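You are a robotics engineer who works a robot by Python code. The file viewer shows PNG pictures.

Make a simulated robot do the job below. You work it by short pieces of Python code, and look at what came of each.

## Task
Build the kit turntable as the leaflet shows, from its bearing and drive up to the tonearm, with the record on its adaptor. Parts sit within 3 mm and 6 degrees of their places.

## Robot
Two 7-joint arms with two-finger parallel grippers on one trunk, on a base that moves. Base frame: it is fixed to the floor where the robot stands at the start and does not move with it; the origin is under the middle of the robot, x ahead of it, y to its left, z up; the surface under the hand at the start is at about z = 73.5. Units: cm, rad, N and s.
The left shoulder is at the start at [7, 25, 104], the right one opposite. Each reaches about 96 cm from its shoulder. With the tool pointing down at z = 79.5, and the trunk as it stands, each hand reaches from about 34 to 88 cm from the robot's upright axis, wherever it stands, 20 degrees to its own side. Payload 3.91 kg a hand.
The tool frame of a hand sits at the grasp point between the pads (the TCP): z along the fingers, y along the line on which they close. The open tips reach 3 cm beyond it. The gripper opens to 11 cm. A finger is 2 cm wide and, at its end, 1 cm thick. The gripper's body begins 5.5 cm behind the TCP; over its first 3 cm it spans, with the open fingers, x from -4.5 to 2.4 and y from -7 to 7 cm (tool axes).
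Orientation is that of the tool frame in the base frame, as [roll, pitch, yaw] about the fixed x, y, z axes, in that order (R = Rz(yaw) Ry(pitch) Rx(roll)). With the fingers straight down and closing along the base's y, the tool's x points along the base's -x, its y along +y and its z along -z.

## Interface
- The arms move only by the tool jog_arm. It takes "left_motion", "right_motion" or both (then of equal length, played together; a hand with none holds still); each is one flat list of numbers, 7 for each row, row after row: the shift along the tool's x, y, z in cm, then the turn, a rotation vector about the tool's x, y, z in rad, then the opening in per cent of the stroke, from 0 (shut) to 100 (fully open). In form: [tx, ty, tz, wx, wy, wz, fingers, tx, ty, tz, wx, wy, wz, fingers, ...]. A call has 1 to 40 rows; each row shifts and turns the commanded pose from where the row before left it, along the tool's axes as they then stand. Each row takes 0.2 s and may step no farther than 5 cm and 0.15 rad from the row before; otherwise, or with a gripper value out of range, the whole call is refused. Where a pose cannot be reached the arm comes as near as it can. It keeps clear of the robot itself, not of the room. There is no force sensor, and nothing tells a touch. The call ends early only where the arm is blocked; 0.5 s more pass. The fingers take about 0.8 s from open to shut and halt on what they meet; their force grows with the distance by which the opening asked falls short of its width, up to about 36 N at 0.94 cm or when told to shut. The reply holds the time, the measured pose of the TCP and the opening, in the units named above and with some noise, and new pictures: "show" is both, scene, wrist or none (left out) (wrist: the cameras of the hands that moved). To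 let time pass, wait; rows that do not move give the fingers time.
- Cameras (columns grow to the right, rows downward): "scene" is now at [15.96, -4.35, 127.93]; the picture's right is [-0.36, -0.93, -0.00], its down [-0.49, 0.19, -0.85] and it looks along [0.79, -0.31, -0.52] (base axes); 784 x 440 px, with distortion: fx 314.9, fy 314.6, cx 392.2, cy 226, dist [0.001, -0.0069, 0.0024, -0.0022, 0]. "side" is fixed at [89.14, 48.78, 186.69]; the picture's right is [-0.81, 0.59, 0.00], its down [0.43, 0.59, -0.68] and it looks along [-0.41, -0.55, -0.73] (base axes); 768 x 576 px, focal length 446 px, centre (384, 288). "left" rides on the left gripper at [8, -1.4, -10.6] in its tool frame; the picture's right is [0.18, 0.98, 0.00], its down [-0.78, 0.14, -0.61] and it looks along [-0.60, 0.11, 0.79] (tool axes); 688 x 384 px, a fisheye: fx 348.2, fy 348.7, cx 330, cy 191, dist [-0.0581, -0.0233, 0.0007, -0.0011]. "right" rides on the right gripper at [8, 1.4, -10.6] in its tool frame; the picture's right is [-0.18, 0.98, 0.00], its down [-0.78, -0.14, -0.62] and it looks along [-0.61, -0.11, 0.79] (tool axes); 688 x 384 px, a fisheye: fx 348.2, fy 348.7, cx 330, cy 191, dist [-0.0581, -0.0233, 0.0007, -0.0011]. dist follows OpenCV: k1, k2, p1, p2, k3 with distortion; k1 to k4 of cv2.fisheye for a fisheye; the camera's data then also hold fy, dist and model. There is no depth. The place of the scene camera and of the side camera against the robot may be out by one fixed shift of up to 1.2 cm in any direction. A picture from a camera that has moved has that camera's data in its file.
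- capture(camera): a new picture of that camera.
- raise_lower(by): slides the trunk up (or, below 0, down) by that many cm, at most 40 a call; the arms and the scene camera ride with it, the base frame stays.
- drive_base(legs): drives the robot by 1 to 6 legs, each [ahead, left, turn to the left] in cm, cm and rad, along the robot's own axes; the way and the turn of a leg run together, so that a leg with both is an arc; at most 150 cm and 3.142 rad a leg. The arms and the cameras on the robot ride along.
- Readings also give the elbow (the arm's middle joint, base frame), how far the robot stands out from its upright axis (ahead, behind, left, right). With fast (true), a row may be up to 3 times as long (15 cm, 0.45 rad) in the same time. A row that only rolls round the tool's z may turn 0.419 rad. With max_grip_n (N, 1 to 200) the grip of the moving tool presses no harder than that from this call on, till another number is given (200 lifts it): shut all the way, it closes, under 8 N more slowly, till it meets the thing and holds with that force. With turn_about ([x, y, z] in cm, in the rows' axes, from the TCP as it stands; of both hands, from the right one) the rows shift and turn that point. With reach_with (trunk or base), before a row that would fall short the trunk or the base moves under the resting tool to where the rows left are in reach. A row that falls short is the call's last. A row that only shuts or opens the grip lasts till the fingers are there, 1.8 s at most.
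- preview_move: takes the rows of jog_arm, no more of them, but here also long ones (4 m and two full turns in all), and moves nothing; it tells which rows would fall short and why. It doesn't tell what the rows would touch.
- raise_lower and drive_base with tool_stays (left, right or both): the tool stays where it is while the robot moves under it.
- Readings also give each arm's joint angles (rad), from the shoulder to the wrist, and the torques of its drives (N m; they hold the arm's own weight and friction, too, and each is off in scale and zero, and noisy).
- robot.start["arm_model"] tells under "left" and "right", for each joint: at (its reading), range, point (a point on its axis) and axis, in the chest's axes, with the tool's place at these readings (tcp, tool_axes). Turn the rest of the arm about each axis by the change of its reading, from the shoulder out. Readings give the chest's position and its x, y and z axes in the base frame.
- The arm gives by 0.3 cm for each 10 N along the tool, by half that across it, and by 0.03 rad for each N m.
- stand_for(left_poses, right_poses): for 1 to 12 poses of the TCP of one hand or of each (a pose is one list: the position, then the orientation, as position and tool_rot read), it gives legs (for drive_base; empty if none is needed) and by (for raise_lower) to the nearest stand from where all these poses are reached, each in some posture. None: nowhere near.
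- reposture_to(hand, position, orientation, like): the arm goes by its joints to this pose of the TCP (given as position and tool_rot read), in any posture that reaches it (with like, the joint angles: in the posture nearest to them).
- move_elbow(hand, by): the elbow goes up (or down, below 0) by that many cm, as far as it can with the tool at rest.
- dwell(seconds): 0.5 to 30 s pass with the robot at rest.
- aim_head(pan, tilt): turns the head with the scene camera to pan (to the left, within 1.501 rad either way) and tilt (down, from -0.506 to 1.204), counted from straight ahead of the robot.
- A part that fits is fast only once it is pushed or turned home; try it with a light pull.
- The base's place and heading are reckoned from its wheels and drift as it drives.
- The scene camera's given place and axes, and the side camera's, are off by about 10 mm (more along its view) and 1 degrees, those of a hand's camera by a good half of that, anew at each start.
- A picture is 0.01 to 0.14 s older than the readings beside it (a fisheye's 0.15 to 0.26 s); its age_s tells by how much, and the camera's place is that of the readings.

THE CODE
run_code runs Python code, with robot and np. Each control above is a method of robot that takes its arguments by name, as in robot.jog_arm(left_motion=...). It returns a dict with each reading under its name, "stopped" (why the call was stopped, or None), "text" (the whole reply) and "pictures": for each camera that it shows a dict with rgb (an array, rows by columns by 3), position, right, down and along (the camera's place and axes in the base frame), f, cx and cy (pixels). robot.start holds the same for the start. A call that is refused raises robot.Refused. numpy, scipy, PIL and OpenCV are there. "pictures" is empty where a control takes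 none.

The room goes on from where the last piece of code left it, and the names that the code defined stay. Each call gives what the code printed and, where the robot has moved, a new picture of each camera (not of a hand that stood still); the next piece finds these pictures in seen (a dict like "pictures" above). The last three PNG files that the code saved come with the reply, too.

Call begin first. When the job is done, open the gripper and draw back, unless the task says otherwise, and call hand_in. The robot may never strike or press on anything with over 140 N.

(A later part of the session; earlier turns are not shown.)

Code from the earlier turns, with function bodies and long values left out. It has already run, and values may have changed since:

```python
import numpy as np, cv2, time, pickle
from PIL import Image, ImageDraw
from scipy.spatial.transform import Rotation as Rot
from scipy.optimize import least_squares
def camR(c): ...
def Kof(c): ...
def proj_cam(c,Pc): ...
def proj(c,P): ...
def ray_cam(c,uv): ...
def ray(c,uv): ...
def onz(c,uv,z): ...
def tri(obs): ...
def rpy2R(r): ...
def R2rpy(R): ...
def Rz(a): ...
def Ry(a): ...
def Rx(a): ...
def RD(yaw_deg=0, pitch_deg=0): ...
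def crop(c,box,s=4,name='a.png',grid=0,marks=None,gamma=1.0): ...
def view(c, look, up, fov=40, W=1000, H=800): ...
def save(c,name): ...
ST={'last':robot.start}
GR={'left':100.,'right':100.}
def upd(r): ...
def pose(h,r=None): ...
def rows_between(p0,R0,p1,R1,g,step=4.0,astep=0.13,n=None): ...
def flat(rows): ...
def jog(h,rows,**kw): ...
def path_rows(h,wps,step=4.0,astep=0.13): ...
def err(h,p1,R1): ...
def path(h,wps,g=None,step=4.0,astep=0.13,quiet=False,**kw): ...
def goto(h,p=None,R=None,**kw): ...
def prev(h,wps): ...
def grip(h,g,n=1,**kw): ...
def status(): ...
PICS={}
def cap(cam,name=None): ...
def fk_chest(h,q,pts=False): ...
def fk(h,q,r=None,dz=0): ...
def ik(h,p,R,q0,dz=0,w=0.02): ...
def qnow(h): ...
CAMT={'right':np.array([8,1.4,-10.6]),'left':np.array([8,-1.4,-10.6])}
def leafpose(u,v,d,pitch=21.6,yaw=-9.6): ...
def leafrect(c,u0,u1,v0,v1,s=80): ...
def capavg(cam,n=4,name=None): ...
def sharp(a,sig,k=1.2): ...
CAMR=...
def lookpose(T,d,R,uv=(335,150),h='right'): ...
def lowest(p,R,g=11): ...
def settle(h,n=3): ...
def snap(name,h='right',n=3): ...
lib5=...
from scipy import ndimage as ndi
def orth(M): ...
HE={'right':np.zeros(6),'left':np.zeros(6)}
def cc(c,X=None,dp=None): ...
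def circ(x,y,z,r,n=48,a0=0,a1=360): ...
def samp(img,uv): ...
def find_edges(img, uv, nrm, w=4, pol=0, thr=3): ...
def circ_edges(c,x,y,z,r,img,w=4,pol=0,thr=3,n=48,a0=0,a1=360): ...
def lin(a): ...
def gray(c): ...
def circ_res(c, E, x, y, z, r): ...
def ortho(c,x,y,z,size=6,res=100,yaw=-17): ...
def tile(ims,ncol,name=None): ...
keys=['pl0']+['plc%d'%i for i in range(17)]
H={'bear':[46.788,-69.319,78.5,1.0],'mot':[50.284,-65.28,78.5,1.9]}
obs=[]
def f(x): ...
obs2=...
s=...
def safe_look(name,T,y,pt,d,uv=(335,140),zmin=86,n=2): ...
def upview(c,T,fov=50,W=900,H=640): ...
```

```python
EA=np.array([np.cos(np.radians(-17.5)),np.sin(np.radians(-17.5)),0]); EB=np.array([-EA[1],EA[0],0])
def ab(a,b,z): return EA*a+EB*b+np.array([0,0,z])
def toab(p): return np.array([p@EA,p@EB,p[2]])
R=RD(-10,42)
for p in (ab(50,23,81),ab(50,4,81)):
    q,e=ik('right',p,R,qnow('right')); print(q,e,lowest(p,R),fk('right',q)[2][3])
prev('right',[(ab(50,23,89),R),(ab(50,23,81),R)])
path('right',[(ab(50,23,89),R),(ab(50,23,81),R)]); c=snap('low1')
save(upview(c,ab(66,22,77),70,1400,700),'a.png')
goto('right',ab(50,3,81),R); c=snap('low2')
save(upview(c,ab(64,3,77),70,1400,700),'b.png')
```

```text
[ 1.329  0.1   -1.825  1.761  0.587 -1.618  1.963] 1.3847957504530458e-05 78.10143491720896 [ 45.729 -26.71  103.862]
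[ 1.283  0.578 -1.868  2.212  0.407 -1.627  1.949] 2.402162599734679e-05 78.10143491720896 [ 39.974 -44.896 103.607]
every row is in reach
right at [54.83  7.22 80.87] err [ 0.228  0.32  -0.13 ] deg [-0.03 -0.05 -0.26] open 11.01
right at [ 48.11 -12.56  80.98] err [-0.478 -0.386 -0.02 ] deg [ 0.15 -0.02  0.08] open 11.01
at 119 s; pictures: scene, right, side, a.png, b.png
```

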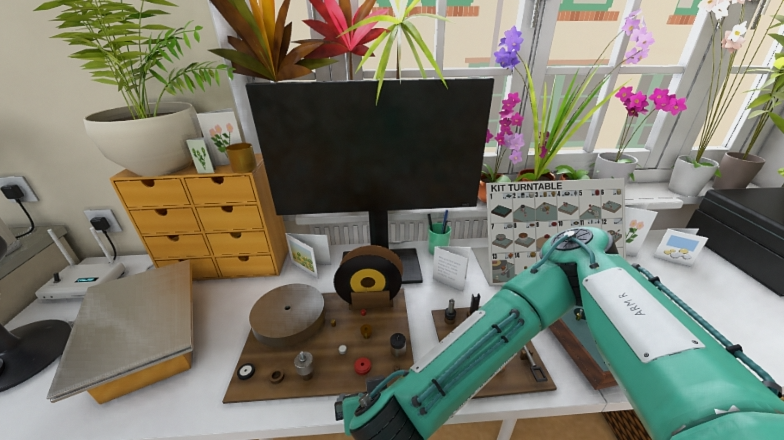

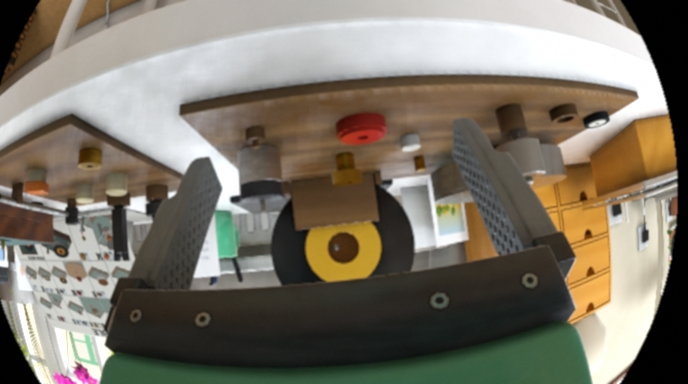

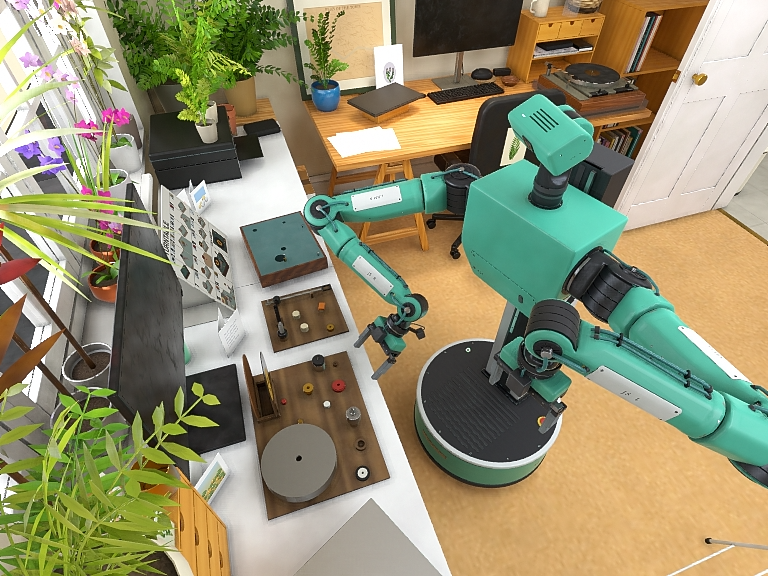

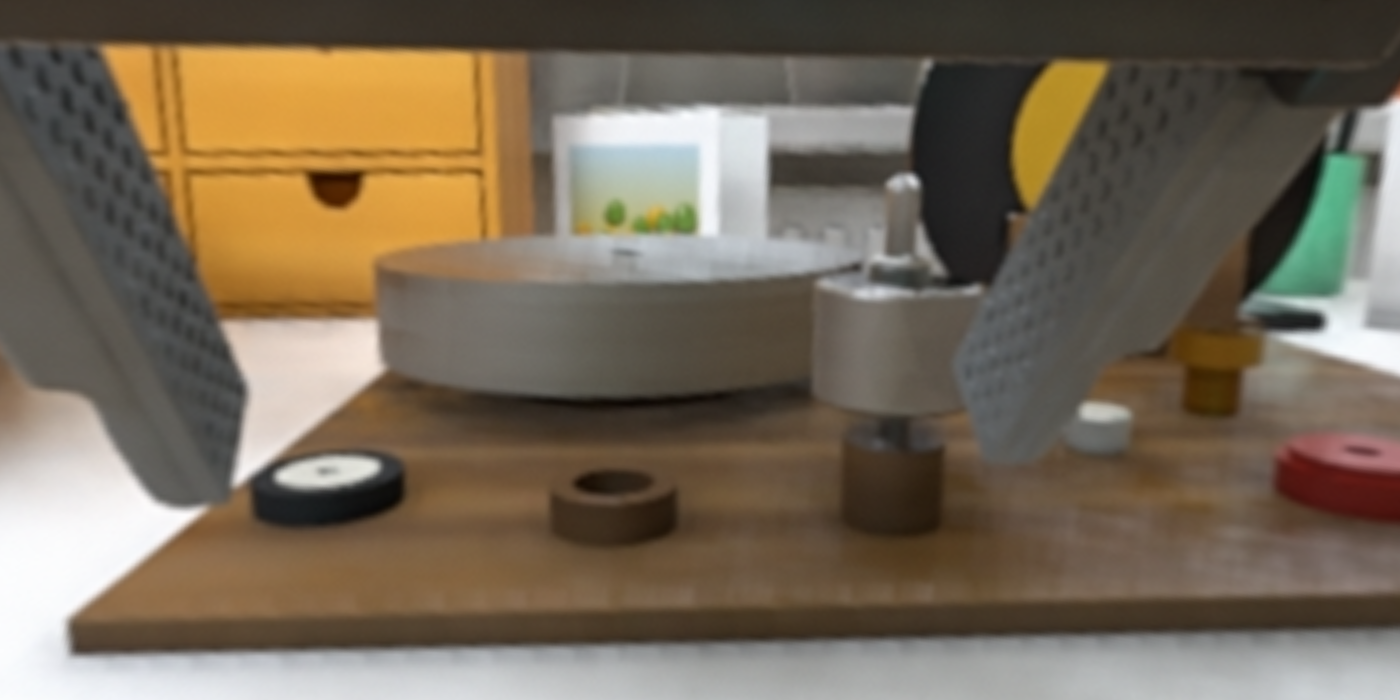

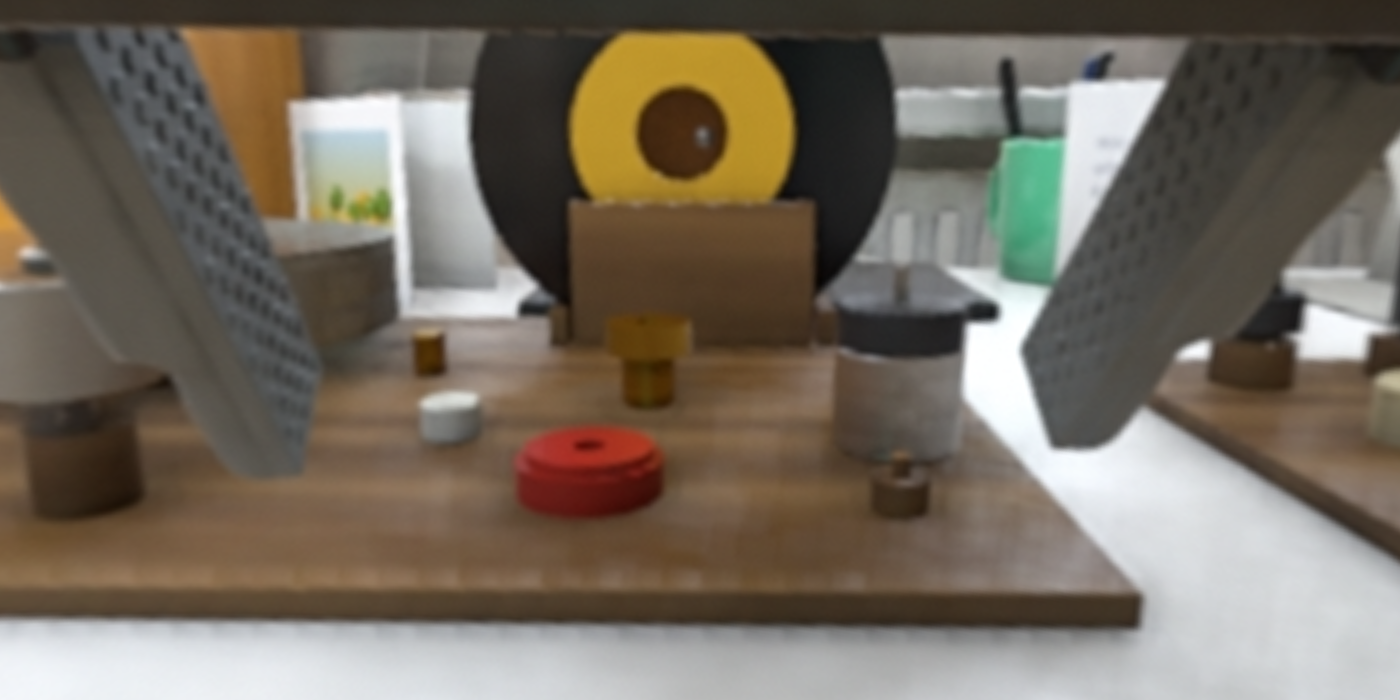

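```python
print(PICS['low1']['tp'],PICS['low2']['tp'])
path('right',[(ab(50,3,92),None),(ab(55,-10,93),RD(-17,0))])
def ortho_g(c,x,y,z,size,res,yaw,grid=2):
    im=Image.fromarray(ortho(c,x,y,z,size,res,yaw)); d=ImageDraw.Draw(im); n=im.size[0]
    k=int(size/2/grid)
    for i in range(-k,k+1):
        for j in range(-k,k+1):
            X=n/2-j*grid*res; Y=n/2-i*grid*res; d.ellipse([X-1,Y-1,X+1,Y+1],fill=(255,255,0))
        d.text((2,n/2-i*grid*res-5),'%g'%(i*grid),fill=(255,0,0)); d.text((n/2-i*grid*res-5,2),'%g'%(i*grid),fill=(255,0,0))
    return im
tile([ortho_g(cc(PICS[k]),46.511,-68.946-4,79.558,40,20,-10) for k in('plc7','plc9','plc11','plc15')],2,'a.png')
```

```text
[54.775  7.27  80.805] [ 48.16  -12.425  81.055]
right at [ 49.79 -26.11  93.06] err [ 0.343 -0.034  0.06 ] deg [ 0.1  -0.57  0.18] open 11.01
at 122 s; pictures: scene, right, side, a.png
```

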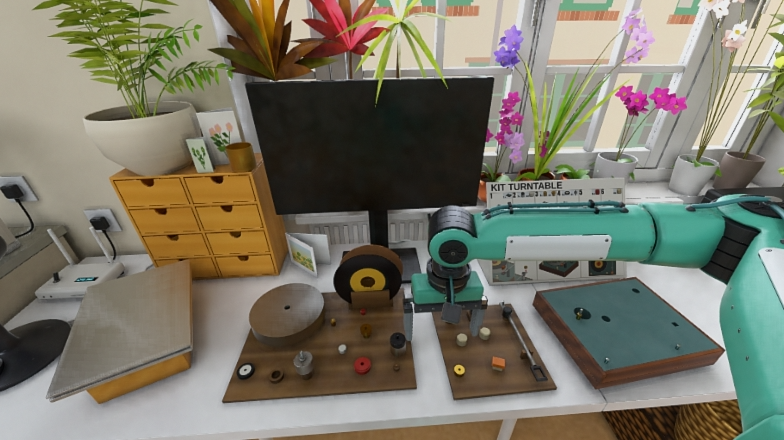

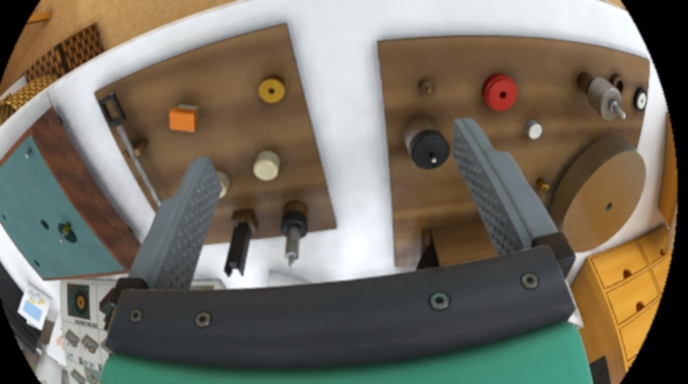

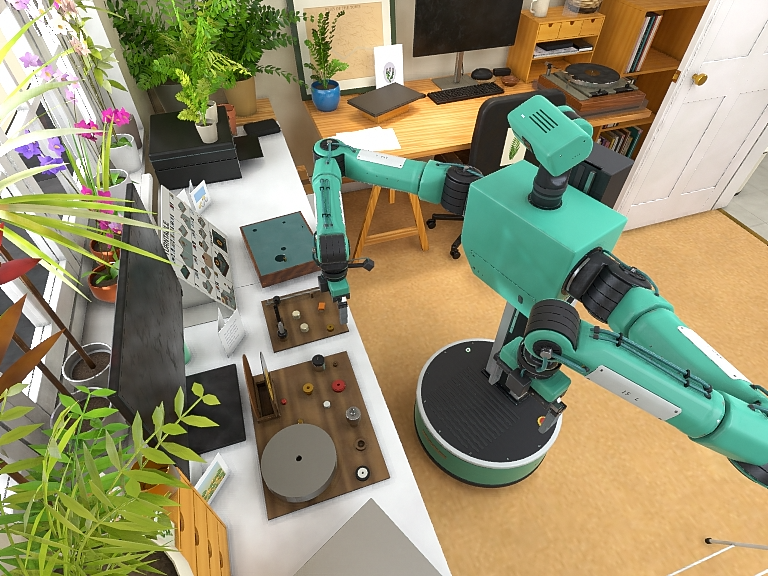

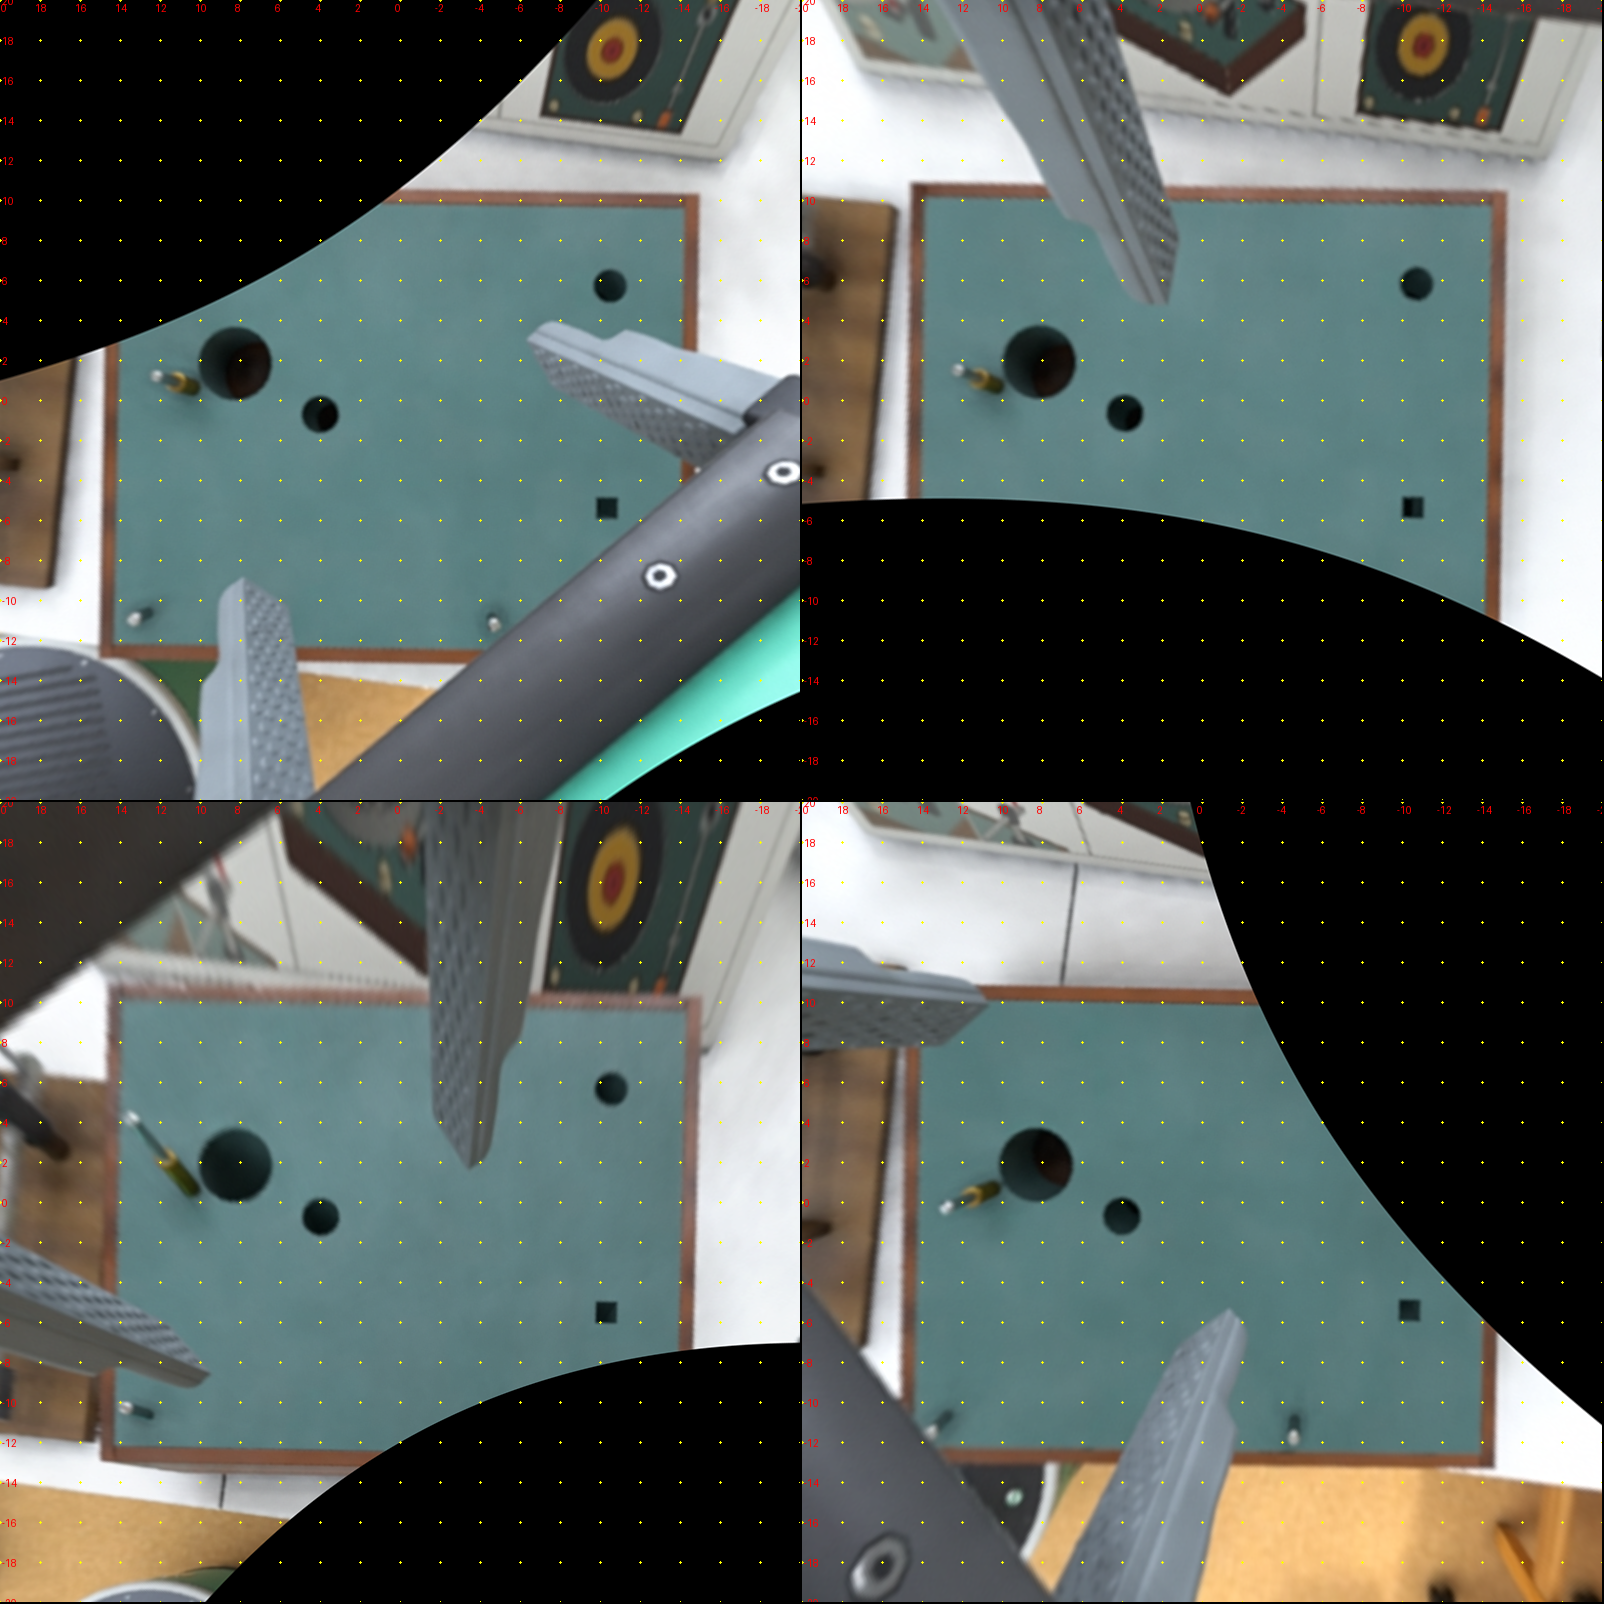

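```python
lib6=r'''
# plinth model, in its own frame: origin at the bearing hole, u ahead, v left
def PW(P,PL_=None):
    PL_=PL if PL_ is None else PL_
    return np.asarray(P,float)@Rz(PL_[3]).T+PL_[:3]
def WP(P): return (np.asarray(P,float)-PL[:3])@Rz(PL[3])
def isgreen(c,uv):
    v=np.stack([samp(c['rgb'][...,k].astype(float),uv) for k in range(3)],-1)
    return (v[:,1]>v[:,0]*1.15)&(v[:,2]>v[:,0]*1.1)&(v[:,1]>v[:,2]*0.95)&(v[:,1]<v[:,2]*1.12)&(v[:,1]>35)
def isbrown(c,uv):
    v=np.stack([samp(c['rgb'][...,k].astype(float),uv) for k in range(3)],-1)
    return (v[:,0]>v[:,1]*1.1)
def pl_lines(M):
    u0,u1,v0,v1=M['rect']
    return {'f':((u0,v0),(u0,v1)),'l':((u0,v1),(u1,v1)),'b':((u1,v1),(u1,v0)),'r':((u1,v0),(u0,v0))}
def pl_obs(c,M,w=4,holes=('bear','mot','pil')):
    o=[]; rgb=c['rgb'].astype(float); g=rgb.mean(2); ch=rgb[...,1]-rgb[...,0]
    for n in holes:
        u,v,r=M[n]; P=PW([u,v,0])
        if (P-c['position'])@c['along']<0.45*np.linalg.norm(P-c['position']): continue
        E=circ_edges(c,P[0],P[1],P[2],r,g,w=w,pol=1,thr=4,n=32)
        if len(E)<10: continue
        ce=proj(c,P)[0]; d=E-ce; d/=np.linalg.norm(d,axis=1)[:,None]
        ok=isgreen(c,E+d*3)&(samp(g,E-d*2.5)<0.75*samp(g,E+d*3))
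        if ok.sum()>=10: o.append((n,E[ok]))
    for n,(a,b) in pl_lines(M).items():
        a=np.r_[a,0];b=np.r_[b,0]; t=np.linspace(.03,.97,40)[:,None]; P=a+t*(b-a); e=(b-a)/np.linalg.norm(b-a); inw=np.array([e[1],-e[0],0])
        Pw=PW(P); vis=(Pw-c['position'])@c['along']>0.5*np.linalg.norm(Pw-c['position'],axis=1)
        uv=proj(c,Pw); tt=proj(c,PW(P+e*.05))-uv; ii=proj(c,PW(P+inw*.6))-uv
        nr=np.c_[tt[:,1],-tt[:,0]]; nr/=np.linalg.norm(nr,axis=1)[:,None]; wd=(ii*nr).sum(1); nr*=np.sign(wd)[:,None]
        E,ok,bb=find_edges(ch,uv,nr,w,1,3)
        ok&=vis&(np.abs(wd)>4)&isgreen(c,E+nr*4)&isbrown(c,E-nr*2.5)
        if ok.sum()>=4: o.append((n,E[ok]))
    return o
def line_res(c,E,A,B):
    n=np.cross(A-c['position'],B-c['position']); n/=np.linalg.norm(n); return ray(c,E)@n*c['f']
def pl_res(c,o,M,PL_=None):
    r=[]; L=pl_lines(M)
    for n,E in o:
        if n in L: r.append(0.6*line_res(c,E,PW(np.r_[L[n][0],0],PL_),PW(np.r_[L[n][1],0],PL_)))
        else:
            P=PW([M[n][0],M[n][1],0],PL_); r.append(circ_res(c,E,P[0],P[1],P[2],M[n][2]))
    return np.concatenate(r) if r else np.zeros(0)
SIG=np.array([.05,.05,.05,.003,.003,.003])
def pl_locate(c,holes=('bear','mot','pil'),sig=SIG,w0=5,verbose=True):
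    dp=np.zeros(6)
    for w in (w0,3,2.5):
        o=pl_obs(cc(c,dp=dp),PM,w,holes)
        s=least_squares(lambda x:np.r_[pl_res(cc(c,dp=x),o,PM)/0.25,x/sig],dp,loss='soft_l1',x_scale=sig); dp=s.x
    c['dp']=dp
    if verbose: print('locate dp',dp[:3],np.degrees(dp[3:]).round(2),'med',round(np.median(np.abs(s.fun[:-6]))*.25,2),[(n,len(E)) for n,E in o])
    return cc(c)
'''
open('/workdir/lib6.py','w').write(lib6); exec(lib6)
PL=np.array([46.511,-68.946,79.558,np.radians(-10.9)])
m=WP([49.77,-65.196,79.558]); print(m)
PM={'bear':[0,0,.912],'mot':[m[0],m[1],1.823],'pil':[6.67,-14.34,.82],'rect':[-11.6,10.8,-18.05,10.15]}
HE['right']=np.r_[HE['right'][:6],0,0,0]
DP={k:np.zeros(6) for k in keys}
from scipy.sparse import lil_matrix
t0=time.time()
for it,w in enumerate((6,3,2.5)):
    O={k:pl_obs(cc(PICS[k],dp=DP[k]),PM,w) for k in keys}
    def unpack(x):
        M={'bear':[0,0,x[13]],'mot':x[14:17],'pil':x[17:20],'rect':x[20:24]}
        return x[:9],x[9:13],M
    def fb(x):
        X,P,M=unpack(x); r=[]
        for i,k in enumerate(keys):
            d=x[24+6*i:30+6*i]; r.append(np.r_[pl_res(cc(PICS[k],X,d),O[k],M,P)/0.25,d/SIG])
        fb.n=[len(a) for a in r]
        return np.concatenate(r+[x[6:9]/[.005,2,2]])
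    x0=np.r_[HE['right'],PL,PM['bear'][2],PM['mot'],PM['pil'],PM['rect'],np.concatenate([DP[k] for k in keys])]
    n=len(fb(x0)); J=lil_matrix((n,len(x0))); J[:,:24]=1; a=0
    for i,m_ in enumerate(fb.n): J[a:a+m_,24+6*i:30+6*i]=1; a+=m_
    from scipy.optimize._numdiff import approx_derivative, group_columns
    Js=J.tocsr(); gr=group_columns(Js)
    s=least_squares(fb,x0,jac=lambda x:approx_derivative(fb,x,method='2-point',abs_step=1e-6,sparsity=(Js,gr)).toarray(),loss='soft_l1',x_scale='jac',max_nfev=12); x=s.x
    HE['right'],PL,PM=unpack(x); DP={k:x[24+6*i:30+6*i] for i,k in enumerate(keys)}
    print(time.time()-t0,x[:9],PL,np.degrees(PL[3]),PM,np.median(np.abs(s.fun))*.25)
cov=np.linalg.inv(s.jac.T@s.jac); print(np.sqrt(np.diag(cov))[:24])
for k in keys: print(k,DP[k][:3],np.degrees(DP[k][3:]).round(2),[(n,len(E)) for n,E in O[k]])
```

```text
[2.491 4.299 0.   ]
53.5365936756134 [ 0.206 -0.036  0.709 -0.016  0.009 -0.004 -0.002  0.967 -0.626] [ 46.498 -68.954  79.657  -0.193] -11.057979611100144 {'bear': [0, 0, np.float64(0.9185407515368912)], 'mot': array([2.497, 4.324, 1.834]), 'pil': array([  6.686, -14.463,   0.812]), 'rect': array([-11.678,  10.691, -18.148,  10.198])} 0.06689647138350324
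84.89082479476929 [ 0.22  -0.037  0.674 -0.015  0.01  -0.004 -0.002  1.077 -0.771] [ 46.495 -68.955  79.675  -0.193] -11.033596414684926 {'bear': [0, 0, np.float64(0.9194776248456265)], 'mot': array([2.5  , 4.329, 1.836]), 'pil': array([  6.694, -14.481,   0.813]), 'rect': array([-11.691,  10.704, -18.17 ,  10.21 ])} 0.06680386265532459
119.3395311832428 [ 0.213 -0.035  0.676 -0.016  0.01  -0.005 -0.002  1.    -0.384] [ 46.493 -68.955  79.647  -0.192] -10.999785493300886 {'bear': [0, 0, np.float64(0.9197839334774102)], 'mot': array([2.501, 4.329, 1.836]), 'pil': array([  6.694, -14.495,   0.813]), 'rect': array([-11.698,  10.706, -18.184,  10.21 ])} 0.0633943085524939
[0.044 0.026 0.101 0.001 0.002 0.002 0.001 0.297 0.267 0.02  0.016 0.068 0.002 0.003 0.008 0.013 0.006 0.021 0.045 0.003 0.036 0.032 0.056 0.031]
pl0 [-0.084 -0.016 -0.1  ] [-0.    0.07 -0.04] [('bear', 32), ('mot', 30), ('f', 17), ('l', 15), ('r', 31)]
plc0 [ 0.054 -0.05  -0.104] [-0.16 -0.09  0.02] [('bear', 32), ('mot', 28), ('f', 22), ('l', 23), ('b', 9)]
plc1 [-0.081 -0.018  0.17 ] [-0.01 -0.06  0.  ] [('bear', 32), ('mot', 27), ('pil', 15), ('f', 17), ('l', 29), ('r', 11)]
plc2 [-0.059  0.022  0.072] [ 0.12 -0.05  0.01] [('bear', 32), ('mot', 29), ('f', 39), ('l', 28), ('b', 15)]
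plc3 [ 0.044 -0.015 -0.009] [-0.06  0.05  0.04] [('bear', 32), ('mot', 32), ('f', 31), ('l', 14), ('b', 17), ('r', 8)]
plc4 [ 0.058  0.041 -0.019] [ 0.22 -0.04 -0.02] [('bear', 32), ('mot', 32), ('f', 12), ('l', 39), ('b', 11)]
plc5 [ 0.048 -0.011  0.017] [-0.01  0.01  0.06] [('bear', 32), ('mot', 26), ('f', 20), ('l', 40), ('b', 24)]
plc6 [0.037 0.025 0.05 ] [-0.02 -0.02 -0.08] [('bear', 32), ('mot', 32), ('pil', 21), ('f', 13), ('l', 30), ('b', 30), ('r', 9)]
plc7 [-0.001 -0.068  0.025] [ 0.04 -0.06 -0.02] [('bear', 32), ('mot', 32), ('pil', 32), ('f', 20), ('l', 27), ('b', 21), ('r', 14)]
plc8 [-0.023 -0.029  0.032] [-0.11  0.03  0.02] [('bear', 32), ('mot', 31), ('pil', 32), ('l', 7), ('b', 36), ('r', 21)]
plc9 [-0.037  0.032 -0.122] [-0.   -0.1  -0.05] [('bear', 32), ('mot', 30), ('pil', 32), ('l', 27), ('b', 31), ('r', 37)]
plc10 [-0.161 -0.015 -0.127] [-0.11 -0.05  0.01] [('bear', 32), ('mot', 32), ('pil', 32), ('f', 7), ('l', 27), ('b', 27), ('r', 21)]
plc11 [ 0.047 -0.021  0.024] [-0.07  0.05  0.07] [('bear', 32), ('mot', 32), ('pil', 32), ('f', 19), ('l', 32), ('r', 30)]
plc12 [0.012 0.032 0.011] [-0.12  0.04 -0.04] [('bear', 32), ('mot', 32), ('f', 20), ('l', 16), ('b', 26)]
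plc13 [-0.053  0.019  0.049] [ 0.07 -0.07 -0.  ] [('bear', 32), ('mot', 32), ('f', 18), ('l', 31), ('b', 27)]
plc14 [0.006 0.042 0.058] [-0.03  0.04 -0.01] [('bear', 32), ('mot', 32), ('f', 21), ('l', 17), ('b', 22), ('r', 7)]
plc15 [-0.01  -0.014 -0.089] [-0.05  0.04 -0.01] [('bear', 32), ('mot', 32), ('f', 31), ('l', 33), ('b', 20), ('r', 11)]
plc16 [ 0.107  0.032 -0.081] [ 0.12 -0.01  0.05] [('bear', 20), ('mot', 32), ('f', 4), ('l', 40), ('b', 31)]
at 122 s; pictures: none, as the robot has not moved
```

```python
for k in keys:
    PICS[k]['dp']=DP[k]
    p,R,_=fk('right',PICS[k]['q']); print(k,(p-PICS[k]['tp']).round(2),DP[k][:3].round(2),np.degrees(Rot.from_matrix(R@PICS[k]['tR'].T).as_rotvec()).round(2),np.degrees(DP[k][3:]).round(2))
YP=np.degrees(PL[3])
R=RD(-17,0); p=PW([-4,0,8]); goto('right',p+[0,0,3],R); goto('right',p,R)
def meas(tag=''):
    c=snap(None,n=1); d=pl_locate(c,verbose=False); return c,d
c,d=meas(); p0=d['tp_'].copy(); r0=c['tp'].copy()
for st in [(0.05,0,0)]*3+[(-0.05,0,0)]*3+[(0,0.05,0)]*3+[(0,-0.05,0)]*3+[(0,0,0)]*2+[(0,0,-.3)]*2:
    t=R.T@np.array(st); r=jog('right',[list(t)+[0,0,0,100]])
    c,d=meas(); print(st,'cam',(d['tp_']-p0).round(3),'read',(c['tp']-r0).round(3),'rot',np.degrees(Rot.from_matrix(d['tR_']@R.T).as_rotvec()).round(2),np.degrees(Rot.from_matrix(c['tR']@R.T).as_rotvec()).round(2))
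```

```text
pl0 [-0.34  0.27 -0.32] [-0.08 -0.02 -0.1 ] [-0.19 -0.05 -0.  ] [-0.    0.07 -0.04]
plc0 [-0.13  0.17 -0.37] [ 0.05 -0.05 -0.1 ] [-0.25 -0.19  0.05] [-0.16 -0.09  0.02]
plc1 [-0.27  0.19  0.25] [-0.08 -0.02  0.17] [-0.18 -0.12 -0.05] [-0.01 -0.06  0.  ]
plc2 [-0.25  0.32  0.23] [-0.06  0.02  0.07] [ 0.01 -0.28 -0.06] [ 0.12 -0.05  0.01]
plc3 [-0.27  0.28 -0.39] [ 0.04 -0.01 -0.01] [-0.36 -0.07 -0.01] [-0.06  0.05  0.04]
plc4 [-0.17  0.34 -0.34] [ 0.06  0.04 -0.02] [-0.19 -0.27 -0.04] [ 0.22 -0.04 -0.02]
plc5 [-0.15  0.3  -0.52] [ 0.05 -0.01  0.02] [-0.13 -0.26  0.1 ] [-0.01  0.01  0.06]
plc6 [-0.25  0.29 -0.49] [0.04 0.02 0.05] [-0.22 -0.22 -0.1 ] [-0.02 -0.02 -0.08]
plc7 [-0.2   0.28  0.54] [-0.   -0.07  0.02] [-0.2  -0.07 -0.06] [ 0.04 -0.06 -0.02]
plc8 [-0.38  0.22 -0.63] [-0.02 -0.03  0.03] [-0.12 -0.31 -0.08] [-0.11  0.03  0.02]
plc9 [-0.4   0.28 -0.91] [-0.04  0.03 -0.12] [-0.29 -0.16 -0.08] [-0.   -0.1  -0.05]
plc10 [-0.47  0.16 -0.37] [-0.16 -0.01 -0.13] [-0.29 -0.17 -0.11] [-0.11 -0.05  0.01]
plc11 [-0.15  0.24  0.06] [ 0.05 -0.02  0.02] [-0.24 -0.05  0.06] [-0.07  0.05  0.07]
plc12 [-0.21  0.23 -0.28] [0.01 0.03 0.01] [-0.24 -0.2  -0.11] [-0.12  0.04 -0.04]
plc13 [-0.33  0.37 -0.36] [-0.05  0.02  0.05] [-0.18 -0.09  0.07] [ 0.07 -0.07 -0.  ]
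plc14 [-0.24  0.33 -0.33] [0.01 0.04 0.06] [-0.13 -0.1   0.05] [-0.03  0.04 -0.01]
plc15 [-0.29  0.22 -0.36] [-0.01 -0.01 -0.09] [-0.31 -0.14 -0.16] [-0.05  0.04 -0.01]
plc16 [-0.23  0.28 -0.61] [ 0.11  0.03 -0.08] [-0.27 -0.05 -0.06] [ 0.12 -0.01  0.05]
right at [ 42.29 -68.22  91.04] err [-0.276 -0.028  0.393] deg [-0.04  0.19 -0.34] open 11.01
right at [ 42.77 -67.88  87.41] err [ 0.204  0.312 -0.237] deg [0.13 0.32 0.12] open 11.01
(0.05, 0, 0) cam [ 0.086 -0.078 -0.03 ] read [-0.03  -0.145 -0.035] rot [0.14 0.13 0.23] [0.1  0.21 0.12]
(0.05, 0, 0) cam [ 0.085 -0.121  0.037] read [-0.025 -0.165  0.035] rot [0.15 0.16 0.23] [0.1  0.21 0.12]
(0.05, 0, 0) cam [ 0.118 -0.057  0.099] read [-0.01  -0.055  0.025] rot [0.12 0.14 0.22] [0.1  0.21 0.12]
(-0.05, 0, 0) cam [ 0.115 -0.098  0.062] read [-0.02  -0.095 -0.01 ] rot [0.13 0.15 0.22] [0.1  0.21 0.12]
(-0.05, 0, 0) cam [ 0.011 -0.101  0.031] read [-0.03  -0.145  0.045] rot [0.13 0.14 0.24] [0.1  0.21 0.12]
(-0.05, 0, 0) cam [ 0.015 -0.098  0.031] read [-0.03  -0.145  0.045] rot [0.13 0.15 0.23] [0.1  0.21 0.12]
(0, 0.05, 0) cam [ 0.015 -0.099  0.033] read [-0.03  -0.145  0.045] rot [0.13 0.15 0.23] [0.1  0.21 0.12]
(0, 0.05, 0) cam [-0.052 -0.01  -0.004] read [-0.09 -0.07 -0.05] rot [0.14 0.15 0.24] [0.1  0.21 0.12]
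(0, 0.05, 0) cam [-0.048 -0.008 -0.003] read [-0.09  -0.07  -0.045] rot [0.14 0.15 0.24] [0.1  0.21 0.12]
(0, -0.05, 0) cam [-0.048 -0.007 -0.004] read [-0.09  -0.075 -0.045] rot [0.14 0.15 0.23] [0.1  0.21 0.12]
(0, -0.05, 0) cam [-0.049 -0.009 -0.003] read [-0.09  -0.075 -0.045] rot [0.15 0.16 0.25] [0.1  0.21 0.12]
(0, -0.05, 0) cam [-0.03  -0.158  0.051] read [-0.07  -0.225  0.135] rot [0.14 0.14 0.22] [0.1  0.21 0.12]
(0, 0, 0) cam [-0.029 -0.157  0.05 ] read [-0.07  -0.225  0.135] rot [0.14 0.15 0.22] [0.1  0.21 0.12]
(0, 0, 0) cam [-0.032 -0.156  0.049] read [-0.07  -0.225  0.135] rot [0.13 0.14 0.22] [0.1  0.21 0.12]
(0, 0, -0.3) cam [-0.004 -0.104 -0.284] read [-0.11  -0.165 -0.26 ] rot [0.14 0.13 0.23] [0.1  0.21 0.12]
(0, 0, -0.3) cam [-0.01  -0.141 -0.613] read [ 0.015 -0.245 -0.665] rot [0.14 0.16 0.24] [0.1  0.21 0.12]
at 149 s; pictures: scene, right, side
```

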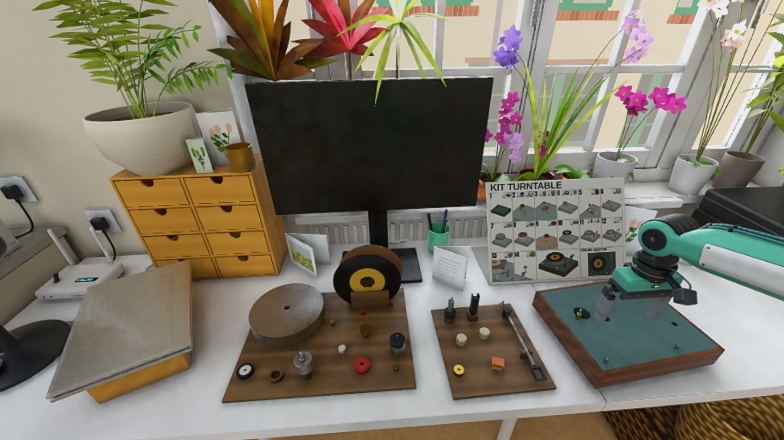

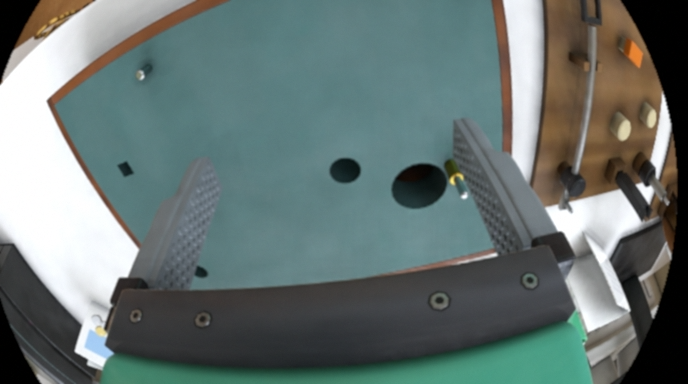

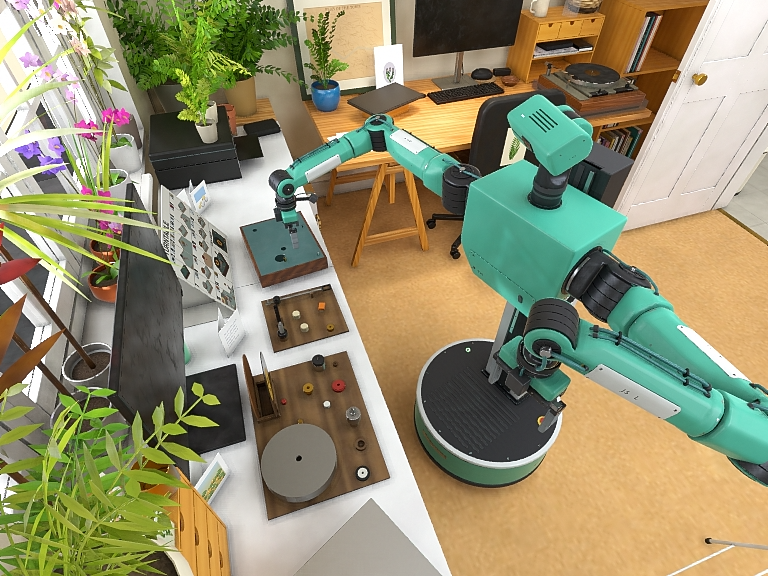

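```python
def snap(name,h='right',n=2,dw=1):
    for i in range(dw): upd(robot.dwell(seconds=0.5))
    p,R=pose(h); c=capavg(h,n,name); c['tp']=p; c['tR']=R; c['q']=qnow(h); c['hand']=h; c['open']=ST['last'][h+'_opening']
    c['chest']={k:ST['last'][k] for k in('chest position','chest axes')}
    return c
def wrows(h,steps,R=None):
    R=pose(h)[1] if R is None else R
    return [list(R.T@np.array(s,float))+[0,0,0,GR[h]] for s in steps]
c,d=meas(); p0=d['tp_'].copy(); r0=c['tp'].copy(); f0=fk('right',c['q'],c['chest'])[0]
for st in [(0,0,0)]*4+[(0.05,0,0)]*3+[(0,0.05,0)]*3+[(0,0,0)]*1:
    r=jog('right',wrows('right',[np.array(st)+[0,0,1.5],(0,0,0),(0,0,-.5),(0,0,-.5),(0,0,-.5)],R))
    c,d=meas(); print(st,'cam',(d['tp_']-p0).round(3),'read',(c['tp']-r0).round(3),'fk',(fk('right',c['q'],c['chest'])[0]-f0).round(3),'rot',np.degrees(Rot.from_matrix(d['tR_']@R.T).as_rotvec()).round(2),c['chest']['chest position'])
```

```text
(0, 0, 0) cam [-0.066 -0.026 -0.015] read [-0.12  0.    0.12] fk [-0.068 -0.014  0.039] rot [0.13 0.16 0.23] [0.33, -0.05, 113.48]
(0, 0, 0) cam [-0.029 -0.076 -0.053] read [-0.09 -0.04  0.08] fk [-0.03  -0.073 -0.052] rot [0.14 0.19 0.21] [0.33, -0.05, 113.48]
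(0, 0, 0) cam [-0.128 -0.1   -0.054] read [-0.16  0.03 -0.02] fk [-0.173 -0.104 -0.079] rot [0.14 0.13 0.24] [0.32, -0.05, 113.48]
(0, 0, 0) cam [-0.062 -0.017  0.039] read [-0.19 -0.03 -0.01] fk [-0.072 -0.041  0.055] rot [0.16 0.14 0.22] [0.33, -0.05, 113.48]
(0.05, 0, 0) cam [-0.032 -0.035 -0.016] read [-0.17 -0.05 -0.07] fk [-0.059 -0.095  0.046] rot [0.14 0.17 0.2 ] [0.33, -0.05, 113.48]
(0.05, 0, 0) cam [ 0.016 -0.068 -0.008] read [-0.12 -0.1   0.03] fk [-0.029 -0.072 -0.015] rot [0.14 0.14 0.24] [0.33, -0.05, 113.48]
(0.05, 0, 0) cam [ 0.042 -0.121 -0.054] read [-0.09 -0.15 -0.02] fk [ 0.022 -0.052 -0.07 ] rot [0.16 0.15 0.24] [0.33, -0.05, 113.48]
(0, 0.05, 0) cam [0.098 0.041 0.004] read [0.06 0.08 0.05] fk [0.091 0.061 0.026] rot [0.14 0.14 0.23] [0.33, -0.05, 113.48]
(0, 0.05, 0) cam [0.025 0.027 0.039] read [-0.04  0.18  0.22] fk [-0.038  0.048 -0.004] rot [0.12 0.14 0.22] [0.33, -0.05, 113.48]
(0, 0.05, 0) cam [0.118 0.085 0.091] read [-0.01  0.01  0.17] fk [0.075 0.076 0.041] rot [0.17 0.14 0.25] [0.33, -0.05, 113.48]
(0, 0, 0) cam [0.031 0.168 0.072] read [-0.06  0.34  0.13] fk [0.038 0.186 0.123] rot [0.11 0.14 0.25] [0.33, -0.05, 113.48]
at 170 s; pictures: scene, side
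```

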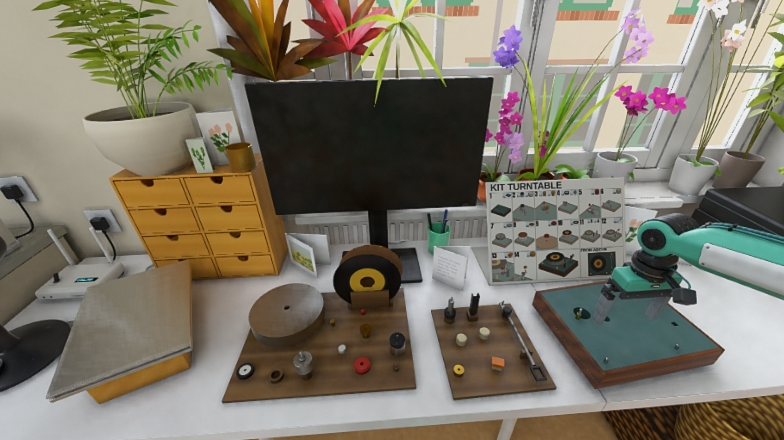

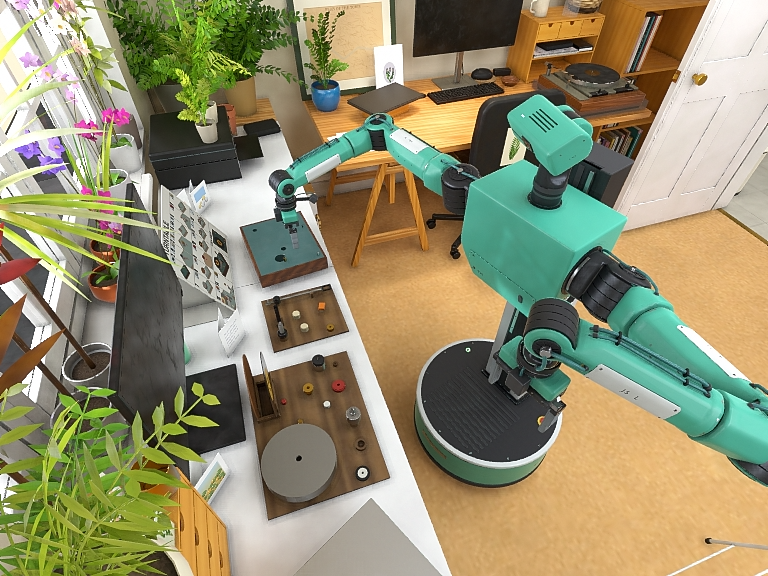

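```python
goto('right',PW([-4,0,12]),R)
def toolcam(c):
    d=dict(c); d['tp']=np.zeros(3); d['tR']=np.eye(3); d['dp']=None; return cc(d)
ims=[]
for g in (50,20,0):
    grip('right',g); c=snap('fing%d'%g,n=3); t=toolcam(c); o=c['open']/2
    pts=[(x,s*y,z) for s in(-1,1) for x in(-1,1) for y in (o,o+1) for z in (3,0)]
    ims.append(crop(c,(230,100,450,300),4,None,marks=proj(t,pts)))
tile(ims,2,'a.png')
```

```text
right at [ 42.45 -68.38  91.79] err [-0.116 -0.188  0.143] deg [ 0.04 -0.19  0.29] open 11.01
right opening 5.49 at [ 42.54 -68.37  91.61]
right opening 2.16 at [ 42.51 -68.35  91.61]
right opening 0.0 at [ 42.52 -68.34  91.65]
at 175 s; pictures: scene, right, side, a.png
```

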